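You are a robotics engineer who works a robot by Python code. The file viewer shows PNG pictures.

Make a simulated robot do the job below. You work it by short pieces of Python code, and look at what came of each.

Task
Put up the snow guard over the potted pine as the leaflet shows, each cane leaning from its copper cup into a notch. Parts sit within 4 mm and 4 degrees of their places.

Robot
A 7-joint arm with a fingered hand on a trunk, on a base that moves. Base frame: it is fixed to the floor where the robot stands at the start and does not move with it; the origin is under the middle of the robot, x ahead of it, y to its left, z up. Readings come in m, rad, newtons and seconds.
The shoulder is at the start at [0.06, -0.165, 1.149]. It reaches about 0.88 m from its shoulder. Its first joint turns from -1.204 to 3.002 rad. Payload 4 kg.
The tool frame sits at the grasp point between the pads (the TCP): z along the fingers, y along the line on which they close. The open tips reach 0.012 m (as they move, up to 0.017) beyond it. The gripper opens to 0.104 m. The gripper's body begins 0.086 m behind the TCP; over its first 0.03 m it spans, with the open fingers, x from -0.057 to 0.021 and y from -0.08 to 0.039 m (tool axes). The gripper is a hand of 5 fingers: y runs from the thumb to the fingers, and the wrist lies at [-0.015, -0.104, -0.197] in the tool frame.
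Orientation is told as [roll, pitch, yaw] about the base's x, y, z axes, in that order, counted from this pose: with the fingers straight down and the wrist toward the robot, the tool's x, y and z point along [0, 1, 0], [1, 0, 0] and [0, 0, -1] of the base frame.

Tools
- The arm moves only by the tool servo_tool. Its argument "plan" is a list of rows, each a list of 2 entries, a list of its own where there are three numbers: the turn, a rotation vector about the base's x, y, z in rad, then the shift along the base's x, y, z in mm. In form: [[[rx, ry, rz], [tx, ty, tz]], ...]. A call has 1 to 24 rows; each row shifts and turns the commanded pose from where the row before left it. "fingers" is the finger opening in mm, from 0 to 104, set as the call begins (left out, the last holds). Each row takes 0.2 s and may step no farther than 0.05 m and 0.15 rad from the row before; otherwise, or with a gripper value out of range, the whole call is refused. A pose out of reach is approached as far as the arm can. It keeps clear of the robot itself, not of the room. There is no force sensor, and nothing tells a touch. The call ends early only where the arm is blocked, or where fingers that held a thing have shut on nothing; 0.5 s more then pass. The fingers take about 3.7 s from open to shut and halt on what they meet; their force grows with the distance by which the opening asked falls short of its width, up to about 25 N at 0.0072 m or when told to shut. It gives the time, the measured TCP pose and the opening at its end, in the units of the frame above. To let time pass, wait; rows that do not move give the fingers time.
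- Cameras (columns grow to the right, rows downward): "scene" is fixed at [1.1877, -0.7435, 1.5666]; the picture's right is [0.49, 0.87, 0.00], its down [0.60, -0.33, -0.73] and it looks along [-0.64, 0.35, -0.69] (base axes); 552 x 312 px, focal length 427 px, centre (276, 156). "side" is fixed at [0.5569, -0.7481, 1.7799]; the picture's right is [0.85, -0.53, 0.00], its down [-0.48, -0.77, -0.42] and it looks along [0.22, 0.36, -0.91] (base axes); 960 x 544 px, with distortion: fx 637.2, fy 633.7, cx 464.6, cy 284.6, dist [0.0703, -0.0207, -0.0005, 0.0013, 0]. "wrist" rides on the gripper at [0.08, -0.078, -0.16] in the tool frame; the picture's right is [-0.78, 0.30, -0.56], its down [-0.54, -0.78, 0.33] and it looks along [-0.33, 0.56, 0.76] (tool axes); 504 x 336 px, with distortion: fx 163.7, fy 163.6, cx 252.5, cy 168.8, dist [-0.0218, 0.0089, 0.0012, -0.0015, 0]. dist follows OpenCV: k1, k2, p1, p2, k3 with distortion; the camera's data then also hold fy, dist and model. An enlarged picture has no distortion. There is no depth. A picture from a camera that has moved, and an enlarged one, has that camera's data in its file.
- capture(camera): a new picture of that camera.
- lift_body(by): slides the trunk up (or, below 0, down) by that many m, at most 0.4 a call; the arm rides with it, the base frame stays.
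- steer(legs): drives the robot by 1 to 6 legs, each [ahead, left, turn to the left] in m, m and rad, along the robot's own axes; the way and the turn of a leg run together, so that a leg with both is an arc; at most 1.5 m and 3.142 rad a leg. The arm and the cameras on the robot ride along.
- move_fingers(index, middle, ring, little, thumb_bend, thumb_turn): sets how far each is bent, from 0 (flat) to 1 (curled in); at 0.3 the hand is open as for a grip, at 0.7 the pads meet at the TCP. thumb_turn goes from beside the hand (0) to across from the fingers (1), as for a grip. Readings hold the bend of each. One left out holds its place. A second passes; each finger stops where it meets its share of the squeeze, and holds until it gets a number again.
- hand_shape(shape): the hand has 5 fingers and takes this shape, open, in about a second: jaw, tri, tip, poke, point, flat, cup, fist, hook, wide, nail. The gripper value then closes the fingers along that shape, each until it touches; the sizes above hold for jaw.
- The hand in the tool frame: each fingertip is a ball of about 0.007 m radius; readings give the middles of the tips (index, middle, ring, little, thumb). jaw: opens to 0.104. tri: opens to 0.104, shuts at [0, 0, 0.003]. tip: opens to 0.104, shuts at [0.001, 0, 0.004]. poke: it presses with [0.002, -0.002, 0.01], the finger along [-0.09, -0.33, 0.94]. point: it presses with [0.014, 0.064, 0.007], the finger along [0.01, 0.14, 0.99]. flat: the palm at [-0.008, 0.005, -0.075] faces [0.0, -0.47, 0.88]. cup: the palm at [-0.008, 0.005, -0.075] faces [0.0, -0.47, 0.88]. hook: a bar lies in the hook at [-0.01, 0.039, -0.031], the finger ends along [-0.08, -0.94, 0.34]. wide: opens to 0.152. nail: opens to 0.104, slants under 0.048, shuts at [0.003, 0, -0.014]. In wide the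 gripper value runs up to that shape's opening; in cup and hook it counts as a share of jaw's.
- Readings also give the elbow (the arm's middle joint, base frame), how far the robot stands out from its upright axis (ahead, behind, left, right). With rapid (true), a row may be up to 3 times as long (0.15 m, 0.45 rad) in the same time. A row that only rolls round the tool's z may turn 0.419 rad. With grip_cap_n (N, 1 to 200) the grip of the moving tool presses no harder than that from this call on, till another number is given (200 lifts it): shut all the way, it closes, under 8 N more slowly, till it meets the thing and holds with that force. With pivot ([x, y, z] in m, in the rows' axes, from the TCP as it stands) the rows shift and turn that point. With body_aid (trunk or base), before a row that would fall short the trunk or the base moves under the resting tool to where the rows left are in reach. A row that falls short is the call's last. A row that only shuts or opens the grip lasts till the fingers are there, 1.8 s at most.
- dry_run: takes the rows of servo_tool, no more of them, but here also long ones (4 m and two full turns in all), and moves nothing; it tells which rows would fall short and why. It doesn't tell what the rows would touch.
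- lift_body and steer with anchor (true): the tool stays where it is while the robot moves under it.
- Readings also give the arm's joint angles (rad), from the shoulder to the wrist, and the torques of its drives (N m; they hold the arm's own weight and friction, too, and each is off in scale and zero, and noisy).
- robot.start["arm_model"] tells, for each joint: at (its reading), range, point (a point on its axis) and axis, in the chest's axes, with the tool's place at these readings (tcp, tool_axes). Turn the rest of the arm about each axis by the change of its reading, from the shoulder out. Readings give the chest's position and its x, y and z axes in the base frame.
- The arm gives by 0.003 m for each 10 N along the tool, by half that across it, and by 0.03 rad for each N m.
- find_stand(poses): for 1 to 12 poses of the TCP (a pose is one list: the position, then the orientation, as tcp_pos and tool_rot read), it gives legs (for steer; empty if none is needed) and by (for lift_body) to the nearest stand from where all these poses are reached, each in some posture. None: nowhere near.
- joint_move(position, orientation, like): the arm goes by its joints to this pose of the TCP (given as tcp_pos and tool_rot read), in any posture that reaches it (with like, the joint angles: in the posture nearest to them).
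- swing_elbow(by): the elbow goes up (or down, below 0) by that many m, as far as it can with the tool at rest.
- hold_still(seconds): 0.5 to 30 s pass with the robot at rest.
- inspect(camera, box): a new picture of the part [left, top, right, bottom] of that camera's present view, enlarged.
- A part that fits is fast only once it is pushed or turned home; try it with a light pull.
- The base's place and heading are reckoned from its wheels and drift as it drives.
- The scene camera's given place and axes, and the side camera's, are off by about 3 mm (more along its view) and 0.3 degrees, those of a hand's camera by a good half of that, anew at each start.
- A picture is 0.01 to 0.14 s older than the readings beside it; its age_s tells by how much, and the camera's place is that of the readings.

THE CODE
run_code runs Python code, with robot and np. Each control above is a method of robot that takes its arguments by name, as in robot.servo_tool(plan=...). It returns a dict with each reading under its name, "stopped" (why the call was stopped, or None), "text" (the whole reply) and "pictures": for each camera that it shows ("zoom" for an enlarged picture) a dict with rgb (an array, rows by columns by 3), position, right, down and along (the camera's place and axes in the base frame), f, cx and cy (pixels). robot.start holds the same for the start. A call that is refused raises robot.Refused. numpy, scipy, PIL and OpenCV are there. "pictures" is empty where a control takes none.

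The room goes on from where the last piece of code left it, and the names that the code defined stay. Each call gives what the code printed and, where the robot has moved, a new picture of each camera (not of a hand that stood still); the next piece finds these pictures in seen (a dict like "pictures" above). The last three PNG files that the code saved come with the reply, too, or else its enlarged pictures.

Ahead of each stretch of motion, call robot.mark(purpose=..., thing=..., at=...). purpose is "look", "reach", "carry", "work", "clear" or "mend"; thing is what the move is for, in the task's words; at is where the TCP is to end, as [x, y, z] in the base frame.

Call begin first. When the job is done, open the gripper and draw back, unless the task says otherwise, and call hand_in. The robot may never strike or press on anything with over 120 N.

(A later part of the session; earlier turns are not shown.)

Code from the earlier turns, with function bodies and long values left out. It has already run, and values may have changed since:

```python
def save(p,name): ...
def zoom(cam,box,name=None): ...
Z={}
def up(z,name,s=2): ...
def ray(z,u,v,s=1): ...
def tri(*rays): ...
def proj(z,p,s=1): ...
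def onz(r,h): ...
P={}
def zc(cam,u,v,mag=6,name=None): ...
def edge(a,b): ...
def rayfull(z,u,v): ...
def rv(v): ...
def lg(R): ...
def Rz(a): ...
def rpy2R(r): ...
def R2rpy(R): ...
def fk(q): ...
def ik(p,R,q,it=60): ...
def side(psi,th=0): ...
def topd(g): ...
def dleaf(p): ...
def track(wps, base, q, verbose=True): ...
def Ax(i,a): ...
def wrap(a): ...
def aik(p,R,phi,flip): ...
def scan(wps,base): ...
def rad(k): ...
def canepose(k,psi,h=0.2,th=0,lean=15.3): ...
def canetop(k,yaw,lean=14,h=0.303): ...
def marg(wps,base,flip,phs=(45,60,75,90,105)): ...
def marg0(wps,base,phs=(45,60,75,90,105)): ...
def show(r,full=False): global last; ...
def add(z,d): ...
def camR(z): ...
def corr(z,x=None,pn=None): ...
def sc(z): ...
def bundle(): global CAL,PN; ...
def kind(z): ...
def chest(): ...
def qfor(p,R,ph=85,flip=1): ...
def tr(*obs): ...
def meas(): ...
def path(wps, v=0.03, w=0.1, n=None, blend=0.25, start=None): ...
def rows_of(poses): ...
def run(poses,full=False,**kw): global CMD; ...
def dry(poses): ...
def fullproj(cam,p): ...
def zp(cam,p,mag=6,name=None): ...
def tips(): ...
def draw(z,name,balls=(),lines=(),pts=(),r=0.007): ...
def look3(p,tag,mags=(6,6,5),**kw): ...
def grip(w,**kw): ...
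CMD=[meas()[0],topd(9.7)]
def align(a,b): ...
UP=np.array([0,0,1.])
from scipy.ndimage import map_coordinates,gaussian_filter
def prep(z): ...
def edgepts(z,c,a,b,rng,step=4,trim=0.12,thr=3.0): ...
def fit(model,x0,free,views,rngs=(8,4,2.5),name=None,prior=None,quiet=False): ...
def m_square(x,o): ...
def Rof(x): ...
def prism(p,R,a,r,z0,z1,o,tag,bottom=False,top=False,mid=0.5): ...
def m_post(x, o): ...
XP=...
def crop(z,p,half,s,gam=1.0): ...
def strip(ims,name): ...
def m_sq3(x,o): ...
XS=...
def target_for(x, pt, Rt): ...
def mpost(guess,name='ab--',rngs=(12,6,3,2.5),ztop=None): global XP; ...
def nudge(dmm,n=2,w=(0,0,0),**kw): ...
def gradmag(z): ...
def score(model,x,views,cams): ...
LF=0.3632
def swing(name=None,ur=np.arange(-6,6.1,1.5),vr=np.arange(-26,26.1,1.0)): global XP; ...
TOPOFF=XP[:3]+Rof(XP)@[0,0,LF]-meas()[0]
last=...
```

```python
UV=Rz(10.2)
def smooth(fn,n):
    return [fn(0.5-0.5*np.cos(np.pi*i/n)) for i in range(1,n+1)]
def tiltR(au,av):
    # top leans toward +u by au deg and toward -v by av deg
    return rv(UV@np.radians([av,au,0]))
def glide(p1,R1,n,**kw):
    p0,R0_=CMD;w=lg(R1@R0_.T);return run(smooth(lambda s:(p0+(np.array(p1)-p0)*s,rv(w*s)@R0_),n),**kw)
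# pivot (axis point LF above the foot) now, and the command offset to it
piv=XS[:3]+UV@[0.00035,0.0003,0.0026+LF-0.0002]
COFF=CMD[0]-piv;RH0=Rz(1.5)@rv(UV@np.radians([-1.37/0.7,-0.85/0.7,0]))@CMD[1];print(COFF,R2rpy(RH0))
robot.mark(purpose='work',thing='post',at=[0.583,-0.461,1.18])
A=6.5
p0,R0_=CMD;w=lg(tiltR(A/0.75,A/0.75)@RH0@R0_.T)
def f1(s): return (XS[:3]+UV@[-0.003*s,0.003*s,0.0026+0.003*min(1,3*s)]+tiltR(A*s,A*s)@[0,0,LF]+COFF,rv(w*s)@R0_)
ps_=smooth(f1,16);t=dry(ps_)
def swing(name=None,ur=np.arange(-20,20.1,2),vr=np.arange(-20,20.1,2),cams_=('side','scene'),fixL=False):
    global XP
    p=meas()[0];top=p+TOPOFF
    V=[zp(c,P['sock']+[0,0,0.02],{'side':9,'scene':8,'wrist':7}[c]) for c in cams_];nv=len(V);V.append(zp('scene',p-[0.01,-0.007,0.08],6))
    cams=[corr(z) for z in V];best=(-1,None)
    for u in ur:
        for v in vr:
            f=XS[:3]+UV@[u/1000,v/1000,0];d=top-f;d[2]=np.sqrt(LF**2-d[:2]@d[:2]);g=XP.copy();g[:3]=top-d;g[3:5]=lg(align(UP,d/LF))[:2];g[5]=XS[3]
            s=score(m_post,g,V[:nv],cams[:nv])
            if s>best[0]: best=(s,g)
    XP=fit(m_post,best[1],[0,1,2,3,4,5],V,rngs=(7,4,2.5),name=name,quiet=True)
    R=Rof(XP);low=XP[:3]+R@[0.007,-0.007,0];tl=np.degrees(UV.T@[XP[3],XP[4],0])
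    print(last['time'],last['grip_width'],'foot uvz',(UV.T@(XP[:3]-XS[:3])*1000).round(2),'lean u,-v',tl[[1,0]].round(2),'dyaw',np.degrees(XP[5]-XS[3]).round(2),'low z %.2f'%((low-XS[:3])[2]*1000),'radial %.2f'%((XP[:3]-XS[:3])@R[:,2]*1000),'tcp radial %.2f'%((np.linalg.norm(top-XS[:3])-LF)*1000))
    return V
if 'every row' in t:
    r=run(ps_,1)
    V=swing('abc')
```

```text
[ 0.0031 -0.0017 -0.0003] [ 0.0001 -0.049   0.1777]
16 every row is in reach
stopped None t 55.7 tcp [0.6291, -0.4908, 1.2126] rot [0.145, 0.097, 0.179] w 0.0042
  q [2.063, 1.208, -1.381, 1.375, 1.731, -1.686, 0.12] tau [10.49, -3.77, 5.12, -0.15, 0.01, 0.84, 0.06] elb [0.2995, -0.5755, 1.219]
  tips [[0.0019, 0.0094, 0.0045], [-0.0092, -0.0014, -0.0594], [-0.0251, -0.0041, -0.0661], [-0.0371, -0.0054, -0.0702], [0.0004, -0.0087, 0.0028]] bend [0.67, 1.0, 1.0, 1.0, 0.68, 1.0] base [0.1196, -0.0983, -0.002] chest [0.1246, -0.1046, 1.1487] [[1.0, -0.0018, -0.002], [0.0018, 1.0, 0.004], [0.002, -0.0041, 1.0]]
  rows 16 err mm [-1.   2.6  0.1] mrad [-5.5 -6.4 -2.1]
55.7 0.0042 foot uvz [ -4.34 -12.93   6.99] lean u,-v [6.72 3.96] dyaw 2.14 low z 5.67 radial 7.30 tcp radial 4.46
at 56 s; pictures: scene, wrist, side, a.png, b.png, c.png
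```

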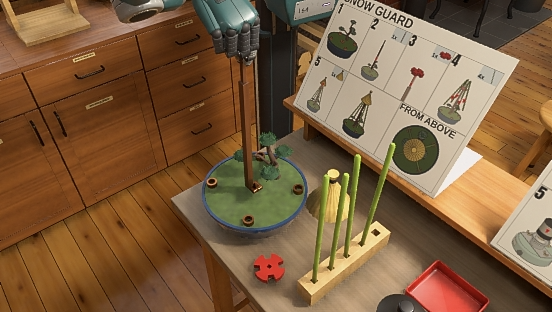

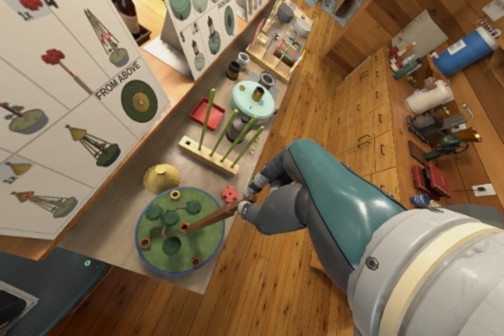

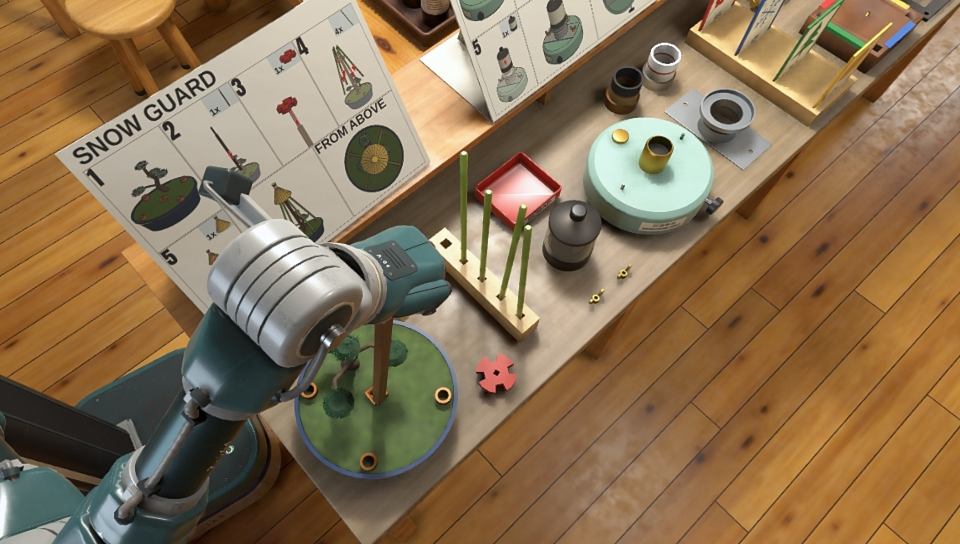

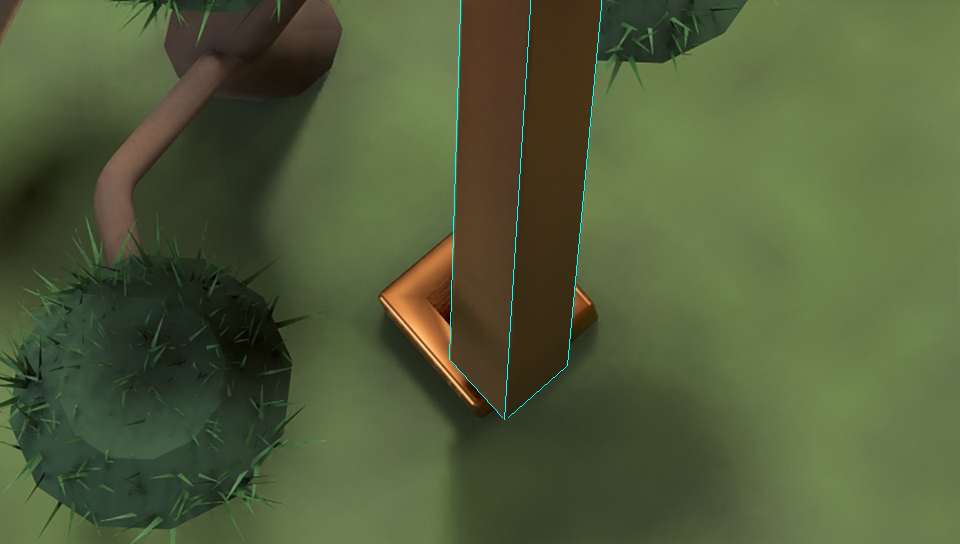

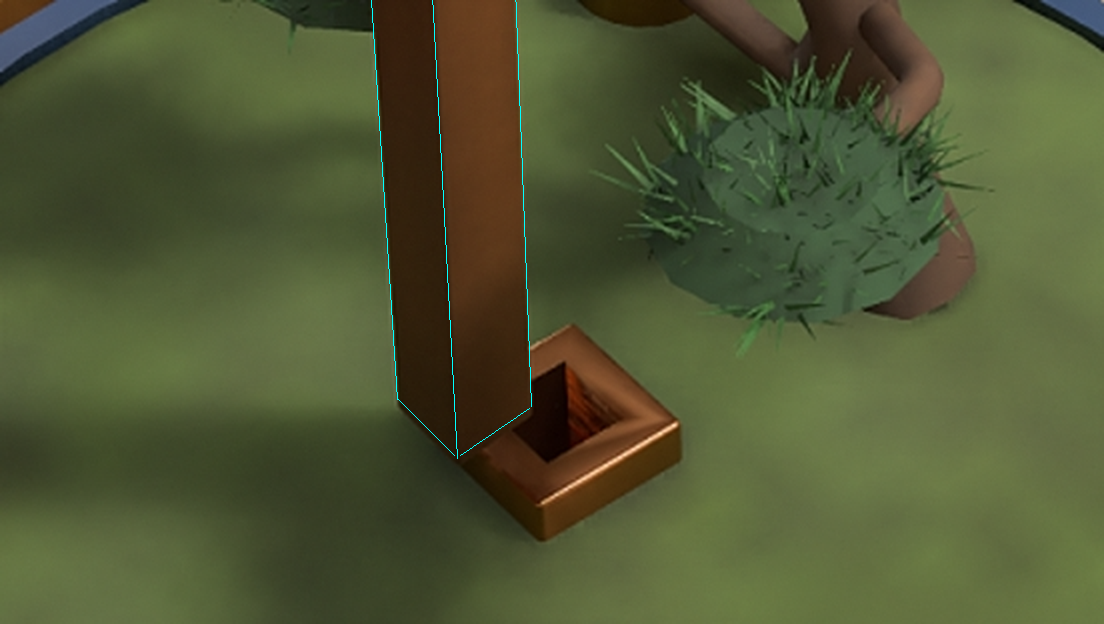

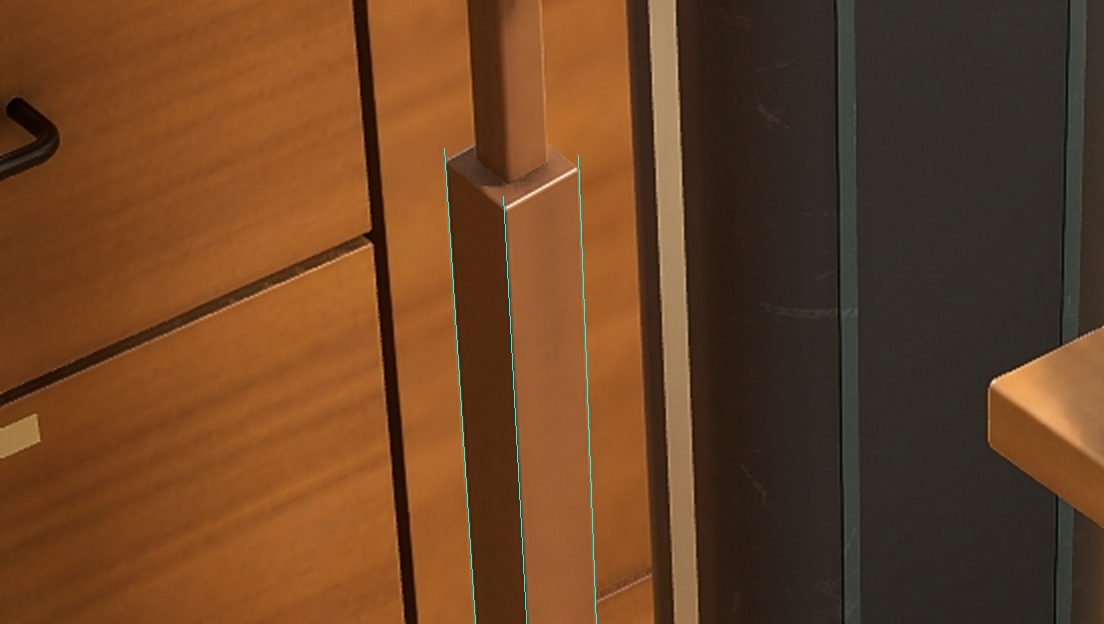

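```python
for dt in (2.5,0.55,0.5,0.6):
    last=robot.hold_still(seconds=dt);V=swing('ab-',ur=np.arange(-14,8.1,2),vr=np.arange(-22,2.1,2))
Z['g11']=zp('wrist',meas()[0],6,'c.png')
```

```text
58.2 0.0041 foot uvz [ -3.35 -11.25   4.23] lean u,-v [6.52 4.19] dyaw 2.03 low z 2.92 radial 4.63 tcp radial 4.56
58.8 0.0033 foot uvz [  0.58 -11.02   4.14] lean u,-v [5.87 4.19] dyaw 0.01 low z 2.92 radial 4.97 tcp radial 4.56
59.3 0.0033 foot uvz [  1.78 -11.23   3.19] lean u,-v [5.66 4.14] dyaw 0.01 low z 2.00 radial 4.15 tcp radial 4.56
Traceback (most recent call last):
  File "code47", line 3, in <module>
    last=robot.hold_still(seconds=dt);V=swing('ab-',ur=np.arange(-14,8.1,2),vr=np.arange(-22,2.1,2))
                                        ~~~~~^^^^^^^^^^^^^^^^^^^^^^^^^^^^^^^^^^^^^^^^^^^^^^^^^^^^^^^
  File "code46", line 28, in swing
    XP=fit(m_post,best[1],[0,1,2,3,4,5],V,rngs=(7,4,2.5),name=name,quiet=True)
  File "code38", line 39, in fit
    s=least_squares(f,x[free],x_scale=1e-3,loss='cauchy',f_scale=max(0.4,rng/6));x[free]=s.x
  File "code38", line 38, in f
    return np.concatenate(r)
           ~~~~~~~~~~~~~~^^^
ValueError: need at least one array to concatenate
at 60 s; pictures: scene, wrist, side, a.png, b.png
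```

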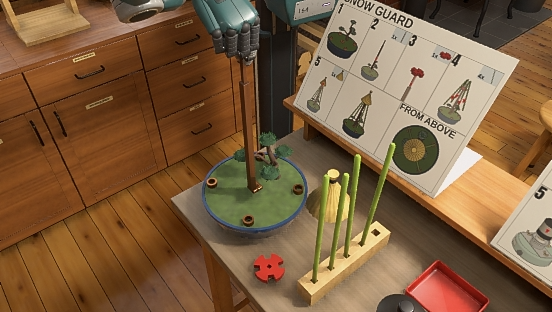

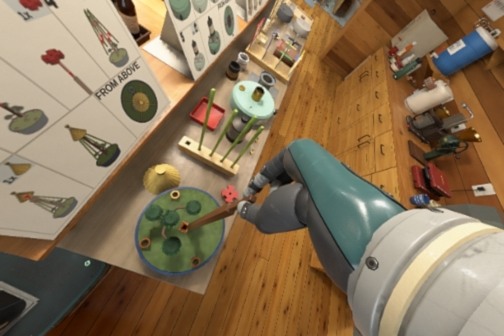

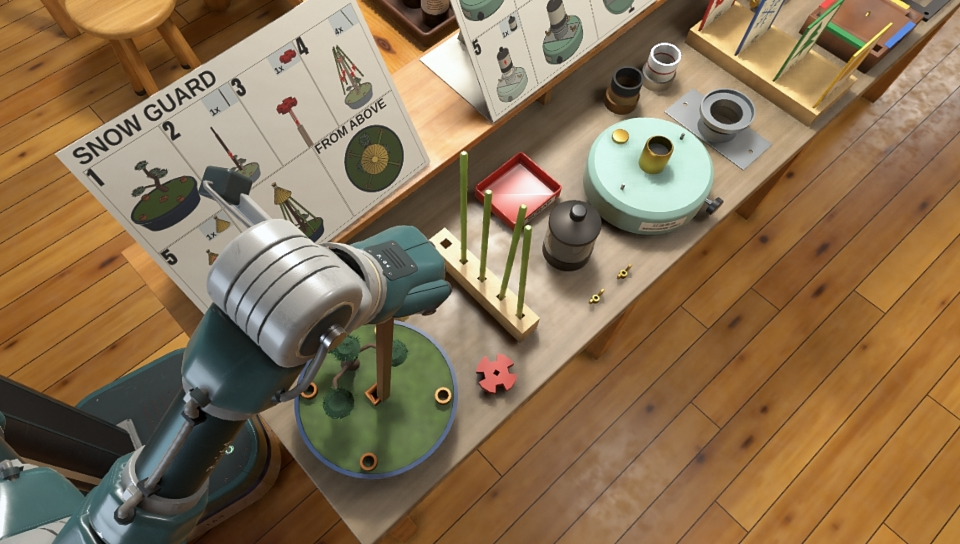

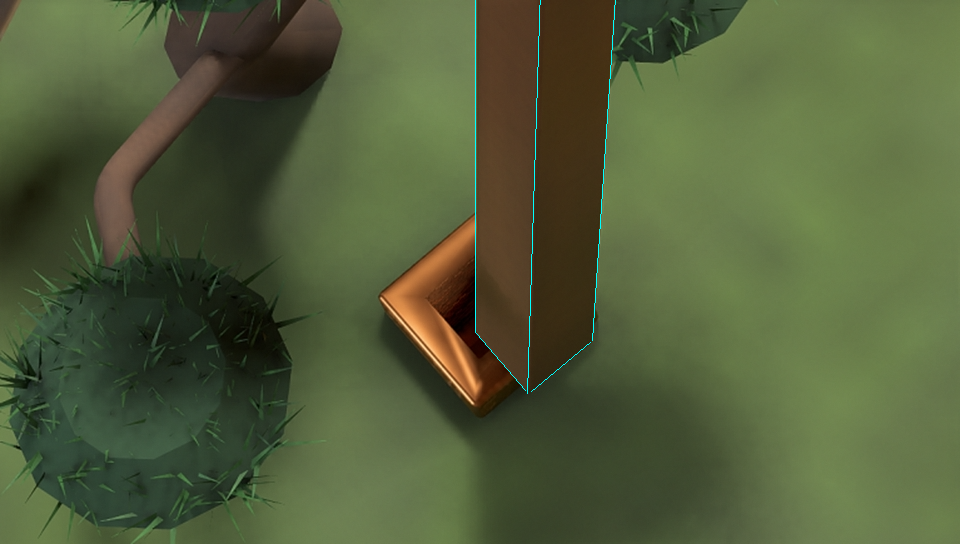

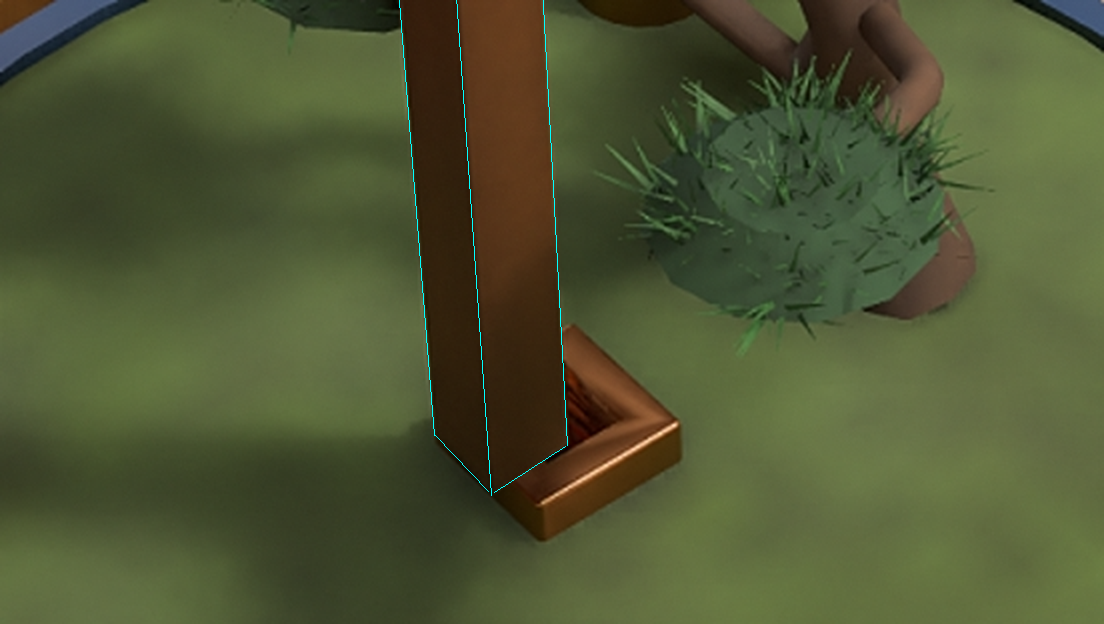

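```python
_fit0=fit
def fit(model,x0,free,views,rngs=(8,4,2.5),name=None,prior=None,quiet=False):
    if prior is None: prior=np.r_[[0.004]*3,[0.06]*3,[0.004]*20][:len(x0)]
    return _fit0(model,x0,free,views,rngs,name,prior,quiet)
def pivot_now(): return meas()[0]+TOPOFF
def pivot_for(u,v,radial):
    o=UV@[u/1000,v/1000,0];return XS[:3]+o+[0,0,np.sqrt((LF+radial/1000)**2-o@o)]
print(UV.T@(pivot_now()-XS[:3])*1000)
r=glide(CMD[0]+pivot_for(26,-26,1.6)-pivot_now(),Rz(-1.0)@tiltR(-0.8,2.7)@CMD[1],10)
V=swing('ab-',ur=np.arange(-20,2.1,2),vr=np.arange(-2,20.1,2));print(UV.T@(pivot_now()-XS[:3])*1000)
Z['g11']=zp('wrist',meas()[0],6,'c.png')
```

```text
[ 38.2655 -35.2474 364.0592]
stopped None t 62.1 tcp [0.6153, -0.4851, 1.2123] rot [0.195, 0.082, 0.172] w 0.0033
  q [2.053, 1.257, -1.36, 1.436, 1.773, -1.672, 0.171] tau [9.65, -2.96, 5.32, -0.01, 0.13, 0.89, 0.07] elb [0.2885, -0.5831, 1.2099]
  rows 10 err mm [-1.1  1.4  0.9] mrad [-2.7 -6.6  3.5]
62.1 0.0033 foot uvz [-4.91  3.74  1.28] lean u,-v [4.78 4.96] dyaw -0.0 low z 0.09 radial 0.54 tcp radial 2.38
[ 25.693  -27.1937 363.6592]
at 62 s; pictures: scene, wrist, side, a.png, b.png, c.png
```

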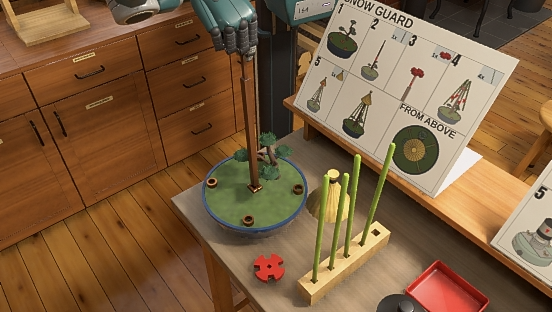

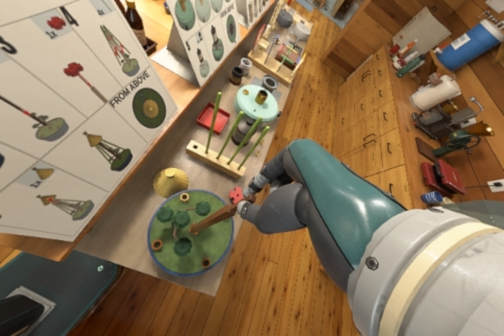

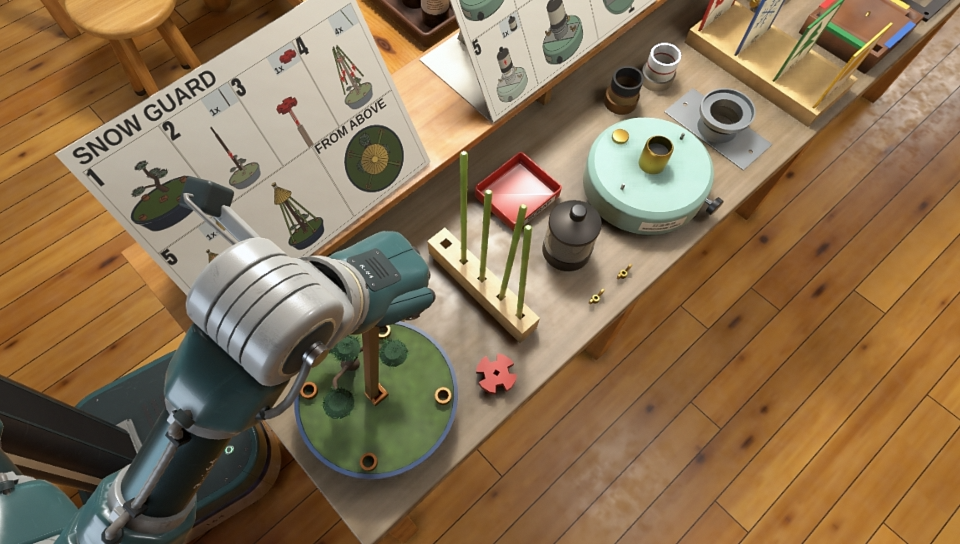

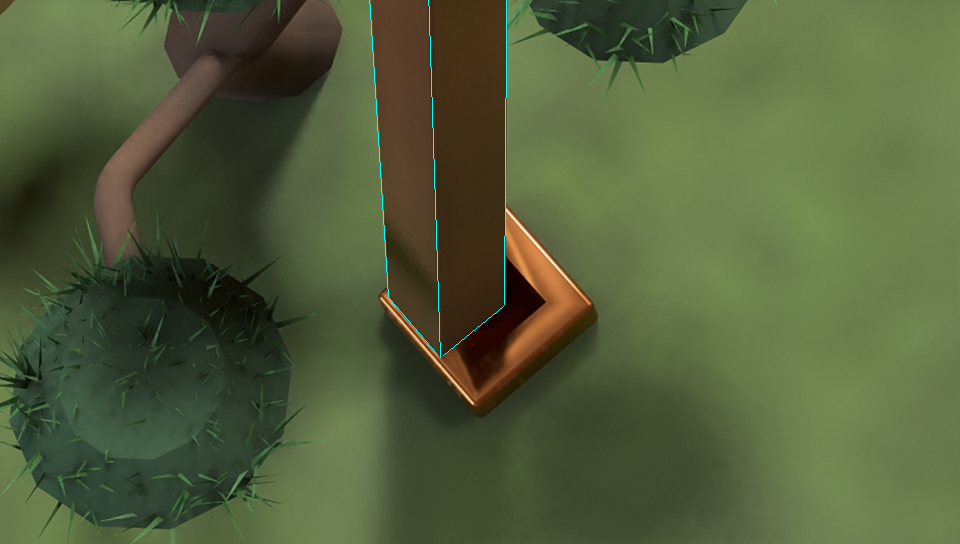

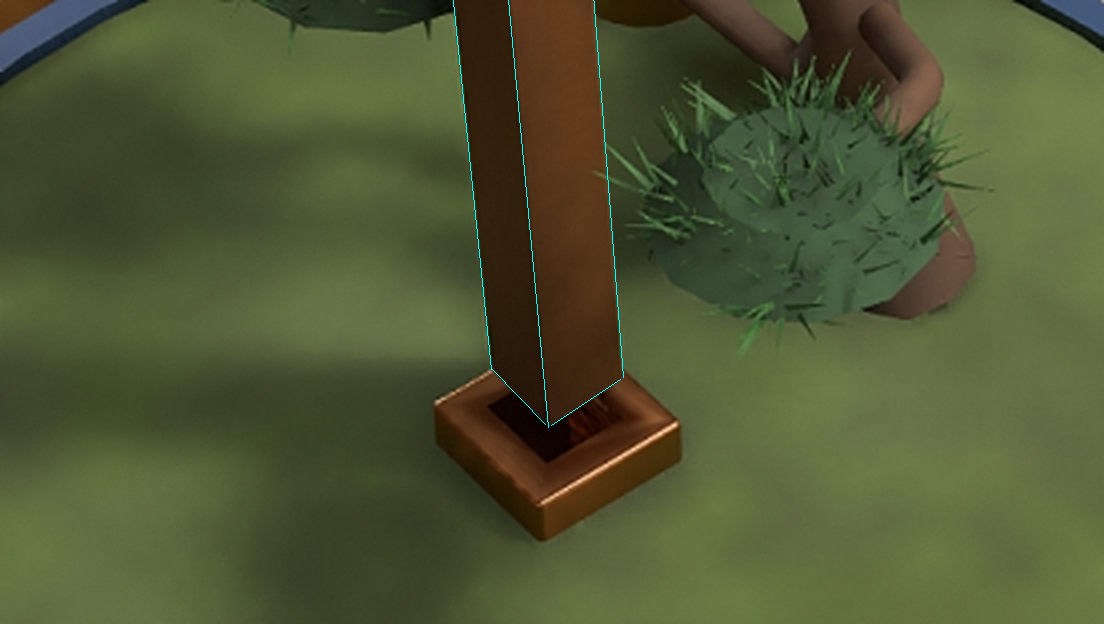

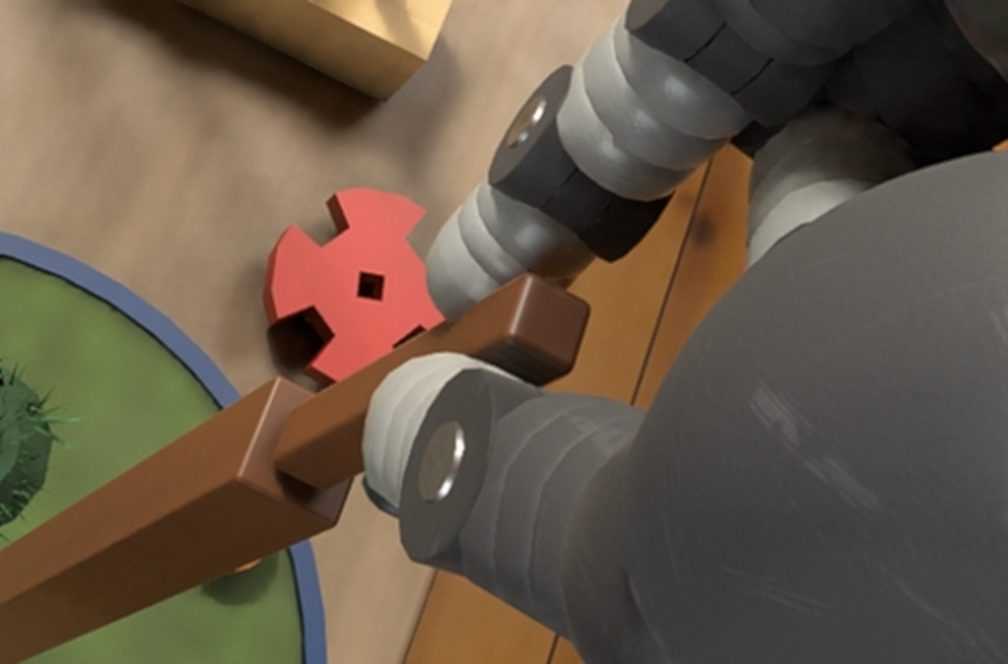

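```python
for dt in (1.5,0.55,0.5):
    last=robot.hold_still(seconds=dt);V=swing('ab-',ur=np.arange(-16,2.1,2),vr=np.arange(-2,14.1,2));print([z['age_s'] for z in V])
```

```text
63.6 0.0035 foot uvz [-6.14  2.76  2.41] lean u,-v [5.04 4.9 ] dyaw 2.85 low z 1.20 radial 1.61 tcp radial 2.38
[0.023, 0.042, 0.042]
64.2 0.0035 foot uvz [-3.91  3.88  2.67] lean u,-v [4.69 5.09] dyaw 3.01 low z 1.48 radial 1.98 tcp radial 2.38
[0.056, 0.042, 0.042]
64.7 0.0035 foot uvz [-4.53  7.75  1.78] lean u,-v [4.78 5.69] dyaw 3.17 low z 0.52 radial 0.63 tcp radial 2.38
[0.032, 0.051, 0.051]
at 65 s; pictures: scene, wrist, side, a.png, b.png
```

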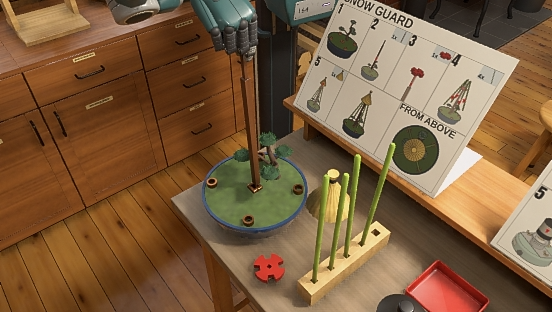

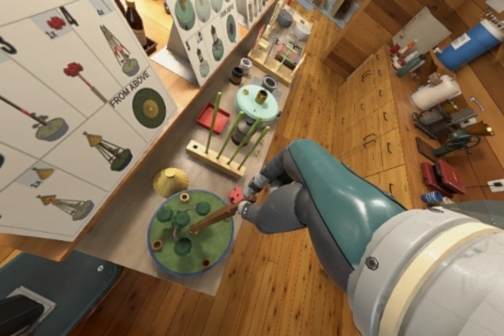

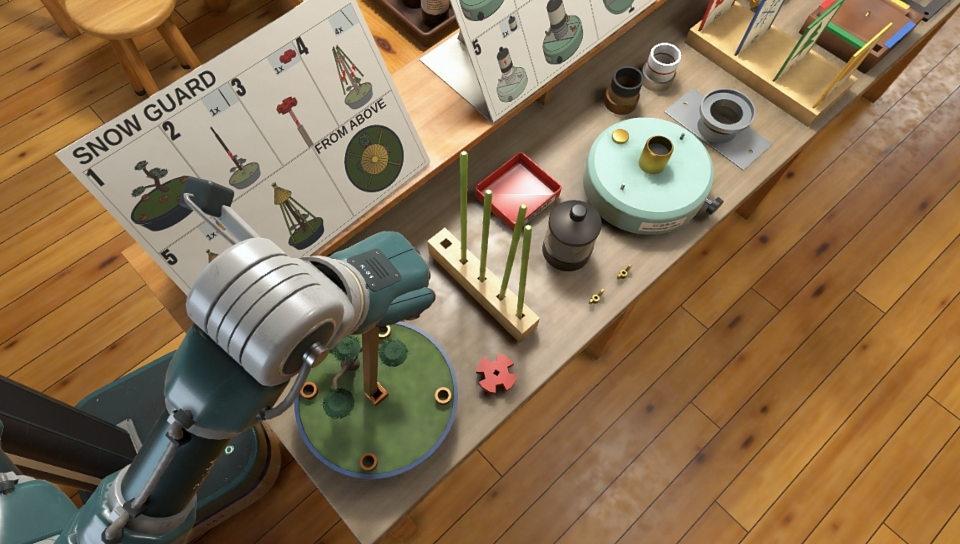

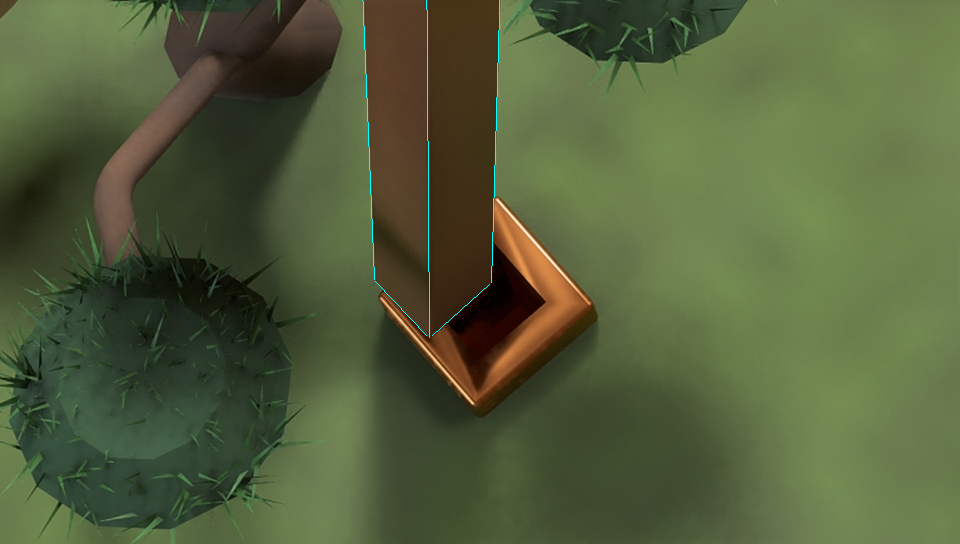

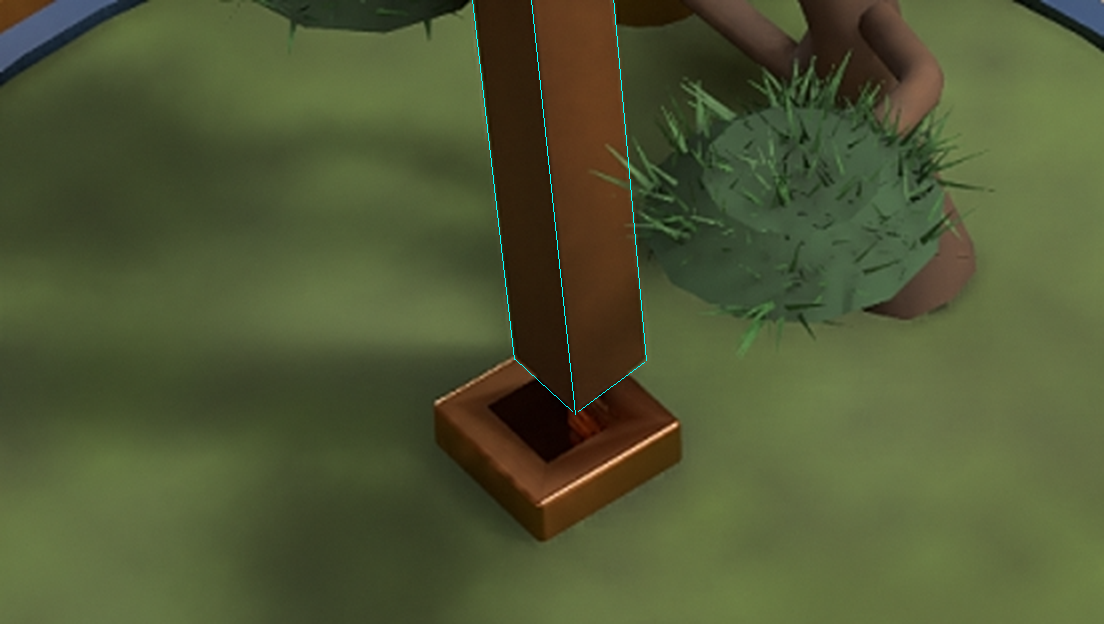

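```python
pv=UV.T@(pivot_now()-XS[:3])*1000
r=glide(CMD[0]+pivot_for(pv[0]+2,pv[1]-1.5,2.38-1.2)-pivot_now(),Rz(-1.6)@CMD[1],5)
V=swing('ab-',ur=np.arange(-12,4.1,1.5),vr=np.arange(-4,12.1,1.5));print(UV.T@(pivot_now()-XS[:3])*1000)
last=robot.hold_still(seconds=0.6);V=swing('ab-',ur=np.arange(-12,4.1,1.5),vr=np.arange(-4,12.1,1.5))
```

```text
stopped None t 65.9 tcp [0.6185, -0.4863, 1.2097] rot [0.198, 0.086, 0.143] w 0.0043
  q [2.051, 1.253, -1.361, 1.435, 1.759, -1.669, 0.197] tau [10.21, -3.61, 5.19, -0.02, 0.06, 0.86, 0.05] elb [0.2906, -0.5811, 1.2094]
  rows 5 err mm [-0.1  1.3 -0.2] mrad [-0.5 -2.2  2.2]
65.9 0.0043 foot uvz [-5.88  5.72  3.45] lean u,-v [5.38 5.61] dyaw -0.36 low z 2.11 radial 2.31 tcp radial 0.15
[ 28.6299 -28.9414 361.0592]
66.5 0.0043 foot uvz [-7.45  8.23  1.69] lean u,-v [9.83 7.41] dyaw 55.56 low z 0.27 radial -0.67 tcp radial 0.24
at 67 s; pictures: scene, wrist, side, a.png, b.png
```

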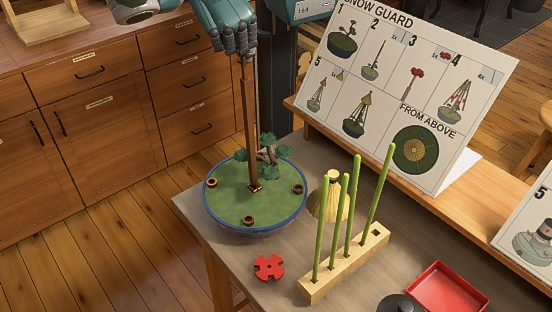

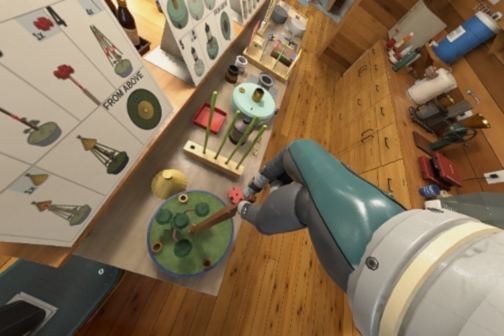

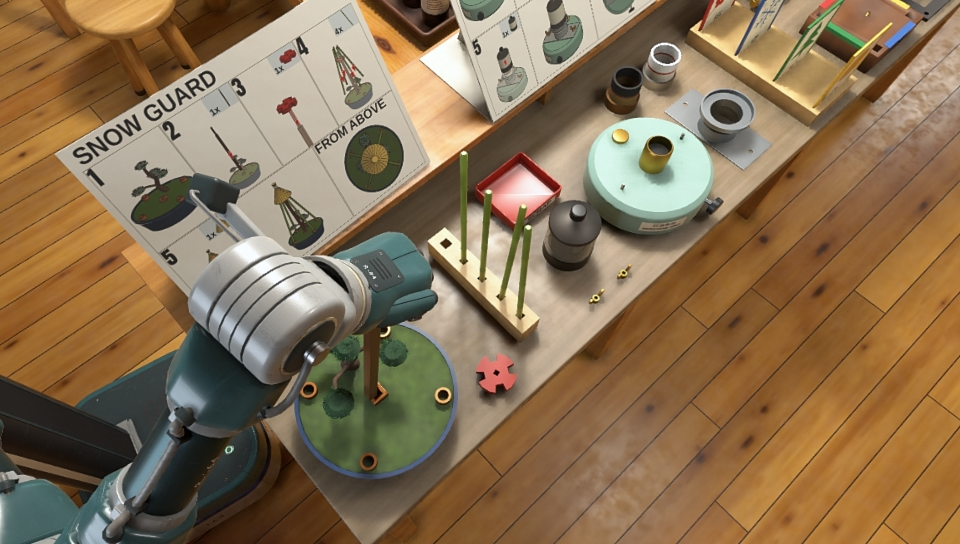

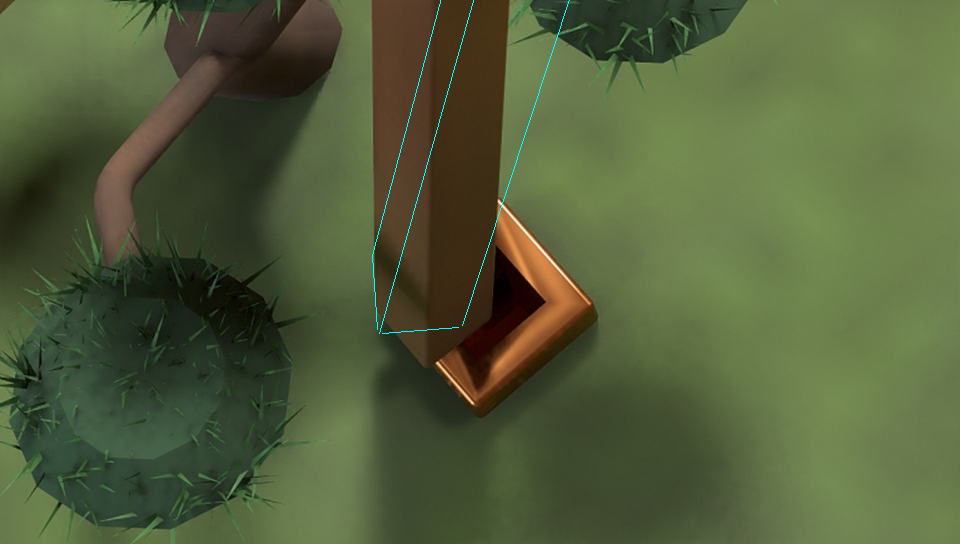

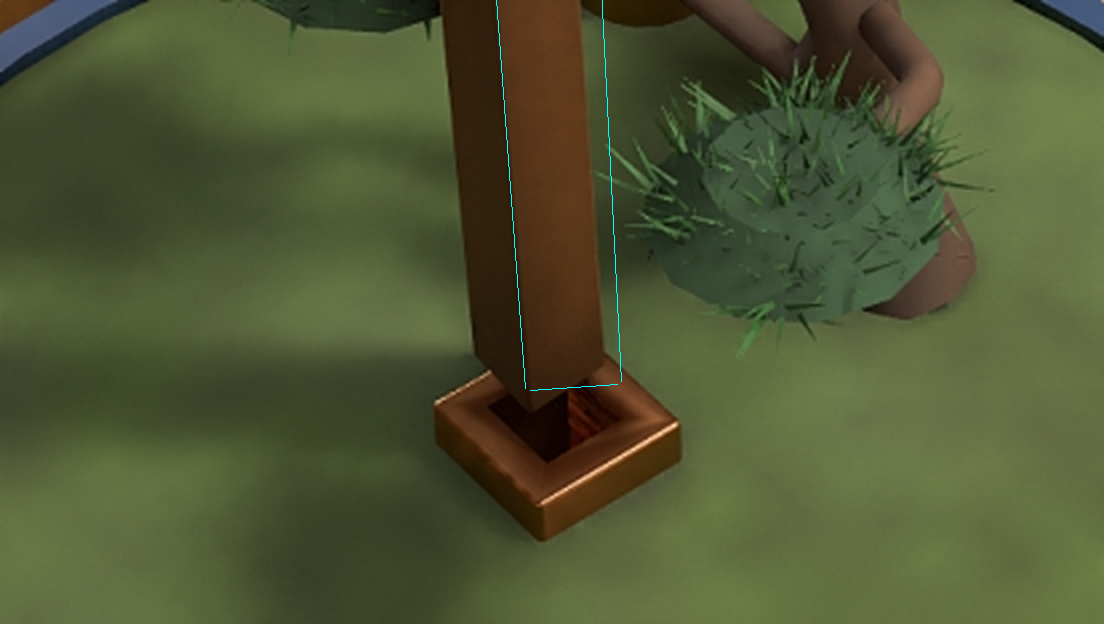

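```python
def m_post(x,o):
    return prism(x[:3],Rof(x),x[6],x[7],0,x[8],o,'b',bottom=True,top=True)
SAMP=[]
def swing(name=None,ur=np.arange(-14,8.1,1.0),vr=np.arange(-8,14.1,1.0),free8=True,dz=np.arange(-5,5.1,0.75)):
    global XP
    p=meas()[0];top=p+TOPOFF
    V=[zp('side',P['sock']+[0,0,0.02],9),zp('scene',P['sock']+[0,0,0.02],8),zp('scene',top+(XS[:3]-top)*0.2,6),zp('side',top+(XS[:3]-top)*0.42,9)]
    cams=[corr(z) for z in V]
    def G(u,v,z=0):
        f=XS[:3]+UV@[u/1000,v/1000,0];d=top-f;d[2]=np.sqrt(LF**2-d[:2]@d[:2]);g=XP.copy();g[:3]=top-d;g[8]=HS
        if z: o=cams[0]['position'];g[:3]+=(o-g[:3])/(o[2]-g[2])*z/1000;d=top-g[:3]
        g[3:5]=lg(align(UP,d/np.linalg.norm(d)))[:2];g[5]=XS[3];return g
    u,v=max(((u,v) for u in ur for v in vr),key=lambda a:score(m_post,G(*a),V[:1],cams[:1]))
    z=max(dz,key=lambda z:score(m_post,G(u,v,z),V[1:2],cams[1:2]))
    g=G(u,v,z);pr=np.r_[[0.001]*3,0.004,0.004,0.02,1,1,0.002]
    XP=fit(m_post,g,[0,1,2,3,4,5]+([8] if free8 else []),V,rngs=(9,5,3,2.5),name=name,quiet=True,prior=pr)
    R=Rof(XP);low=XP[:3]+R@[0.007,-0.007,0];tl=np.degrees(UV.T@[XP[3],XP[4],0]);rad_=(XP[:3]-XS[:3])@R[:,2]*1000
    print(last['time'],last['grip_width'],'foot uvz',(UV.T@(XP[:3]-XS[:3])*1000).round(2),'lean',tl[[1,0]].round(2),'dyaw',np.degrees(XP[5]-XS[3]).round(2),'low z %.2f'%((low-XS[:3])[2]*1000),'radial %.2f'%rad_,'by shoulder %.2f'%(rad_+(XP[8]-HS)*1000),'tcp %.2f'%((np.linalg.norm(top-XS[:3])-LF)*1000))
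    SAMP.append((last['time'],XP.copy(),V));return V
HS=0.3105
V=swing('abc-')
```

```text
66.5 0.0043 foot uvz [-8.06  2.97  3.75] lean [5.75 5.17] dyaw -0.76 low z 2.42 radial 2.64 by shoulder 1.82 tcp 0.24
at 67 s; pictures: a.png, b.png, c.png
```

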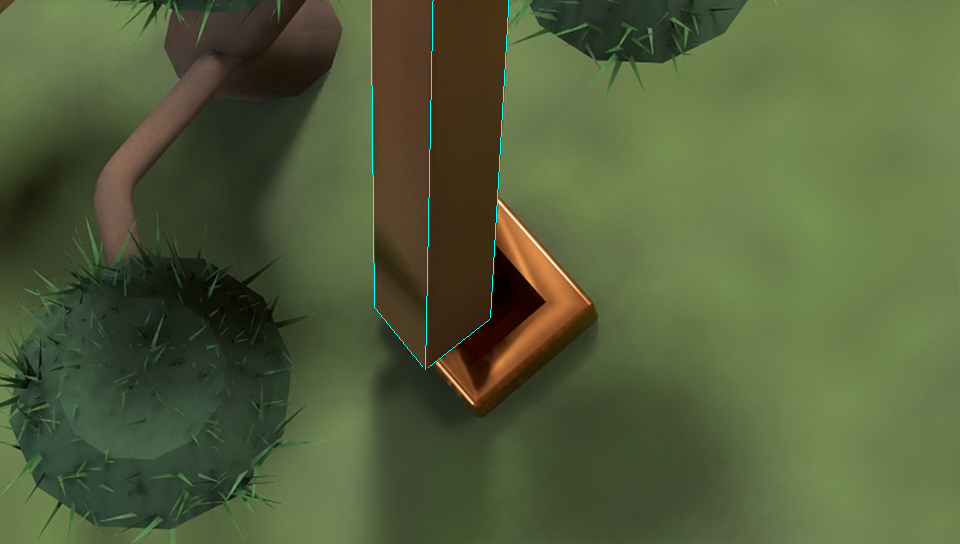

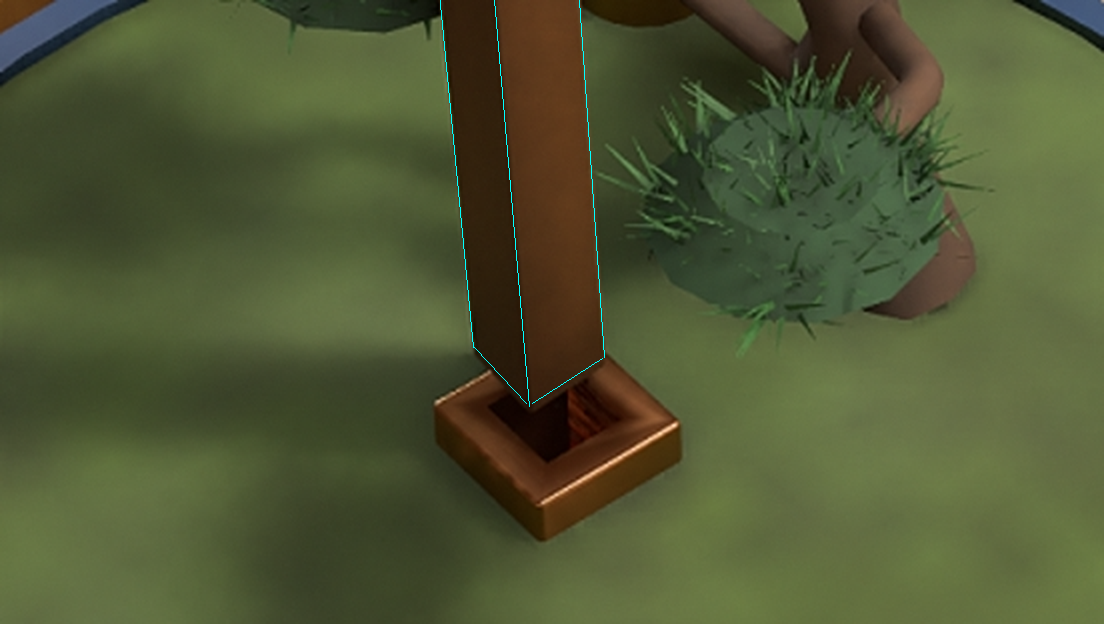

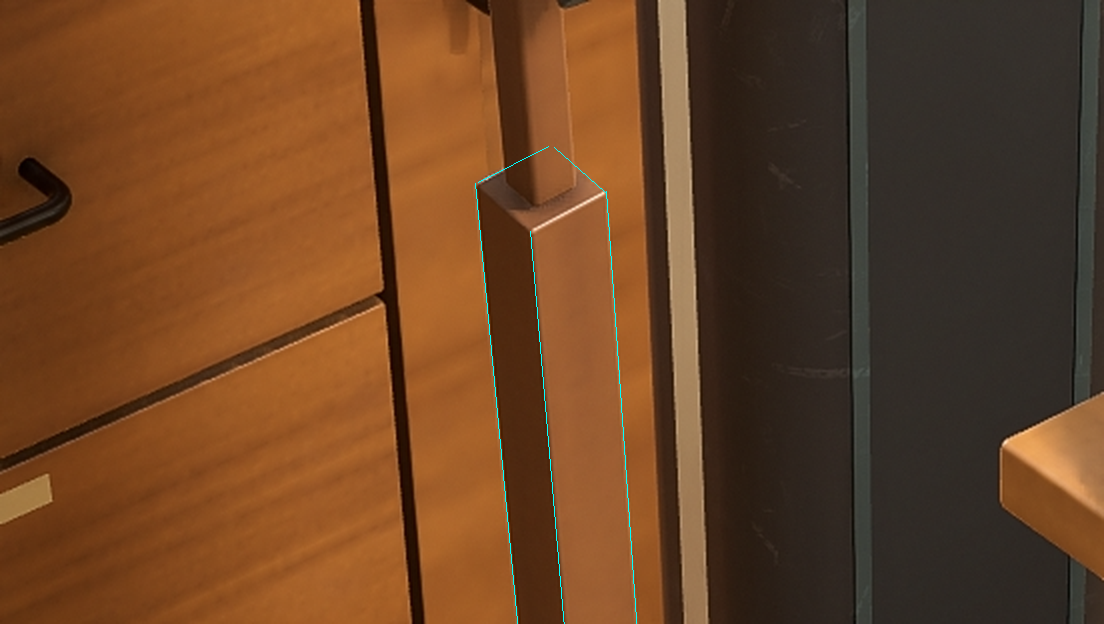

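```python
za=zp('scene',P['sock'],16);zb=zp('side',P['sock'],18);zw=zp('wrist',P['sock'],16)
strip([crop(za,XP[:3],110,620,0.6),crop(Z['p1_scene'],np.array([0.5728,-0.47436,0.8596]),55,620,0.6)],'a.png')
strip([crop(zb,XP[:3],200,620,0.6),crop(zw,XP[:3],100,620,0.6)],'b.png')
print(za['age_s'],zb['age_s'],zw['age_s'])
```

```text
0.05 0.03 0.037
at 67 s; pictures: a.png, b.png
```

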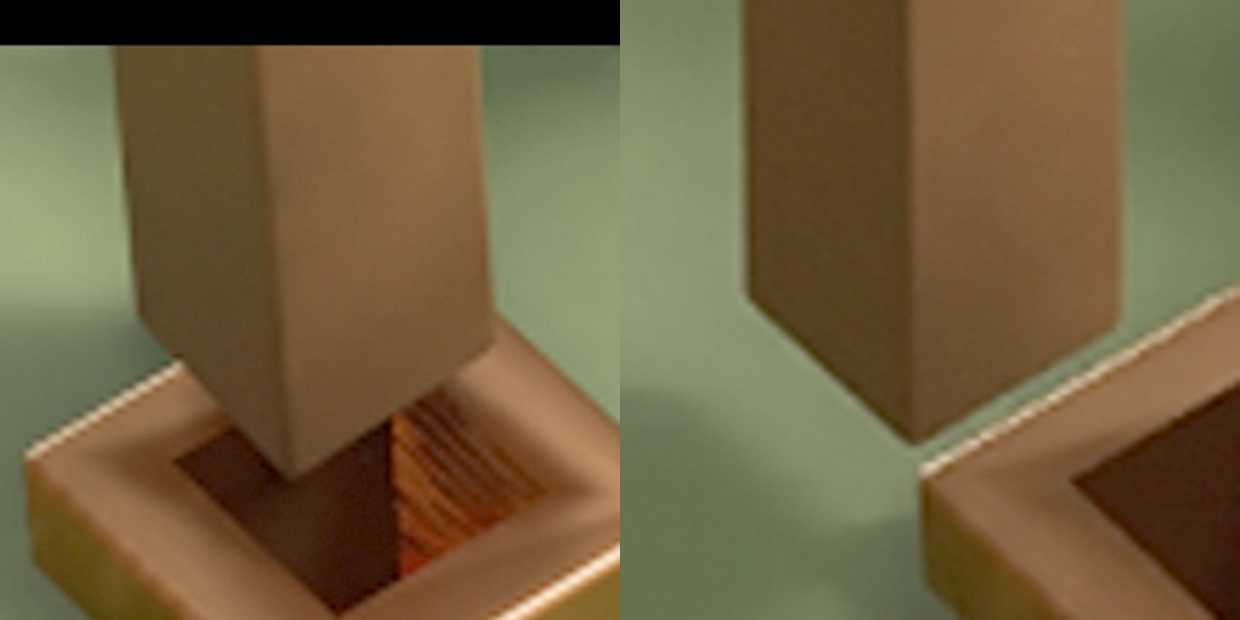

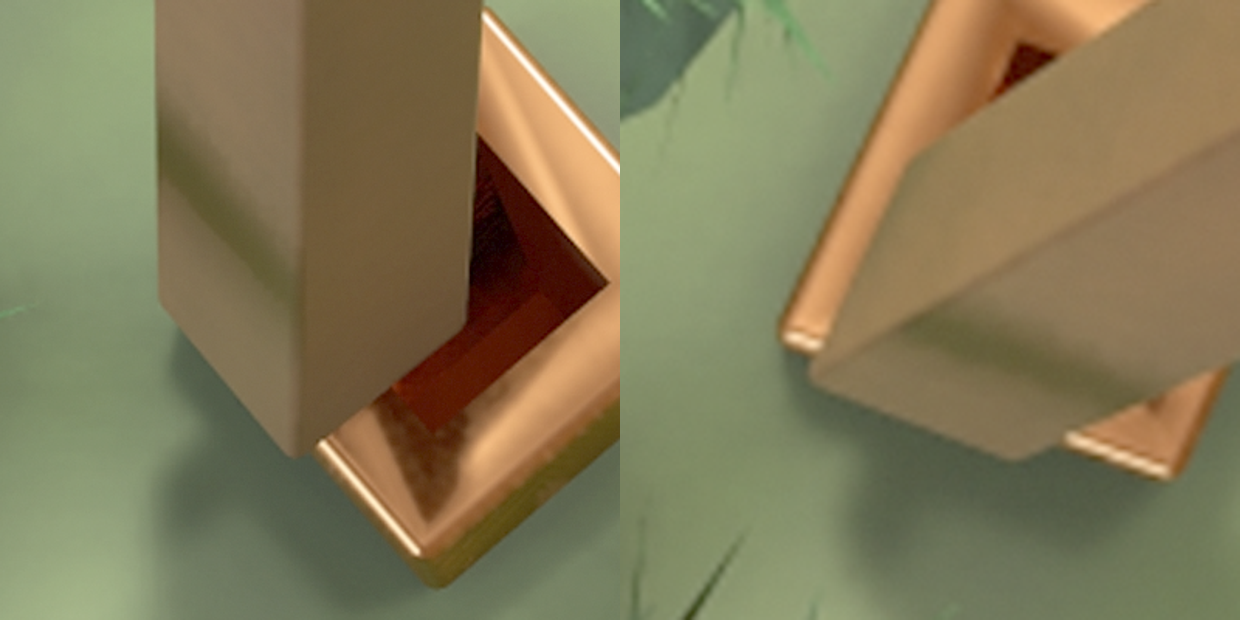

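```python
r=glide(CMD[0]+UV@[0.001,-0.0003,-0.0014],CMD[1],3)
V=swing()
for dt in (0.6,0.5):
    last=robot.hold_still(seconds=dt);V=swing('ab--')
```

```text
stopped None t 67.2 tcp [0.6183, -0.4868, 1.2087] rot [0.198, 0.086, 0.143] w 0.0044
  q [2.046, 1.255, -1.361, 1.435, 1.758, -1.665, 0.194] tau [9.81, -2.84, 5.17, 0.18, 0.08, 0.88, 0.04] elb [0.291, -0.5835, 1.207]
  rows 3 err mm [-1.4  0.9  0.2] mrad [-0.5 -2.2  2.2]
67.2 0.0044 foot uvz [ -6.55   2.98 -24.07] lean [5.25 4.94] dyaw -0.97 low z -25.31 radial -24.73 by shoulder 0.41 tcp -0.83
67.8 0.0044 foot uvz [ -6.92   0.85 -16.32] lean [5.44 4.66] dyaw -1.64 low z -17.55 radial -16.92 by shoulder 0.39 tcp -0.84
68.3 0.0044 foot uvz [-7.31 -0.97 -9.64] lean [5.65 4.41] dyaw -2.0 low z -10.86 radial -10.21 by shoulder 0.29 tcp -0.84
at 68 s; pictures: scene, wrist, side, a.png, b.png
```

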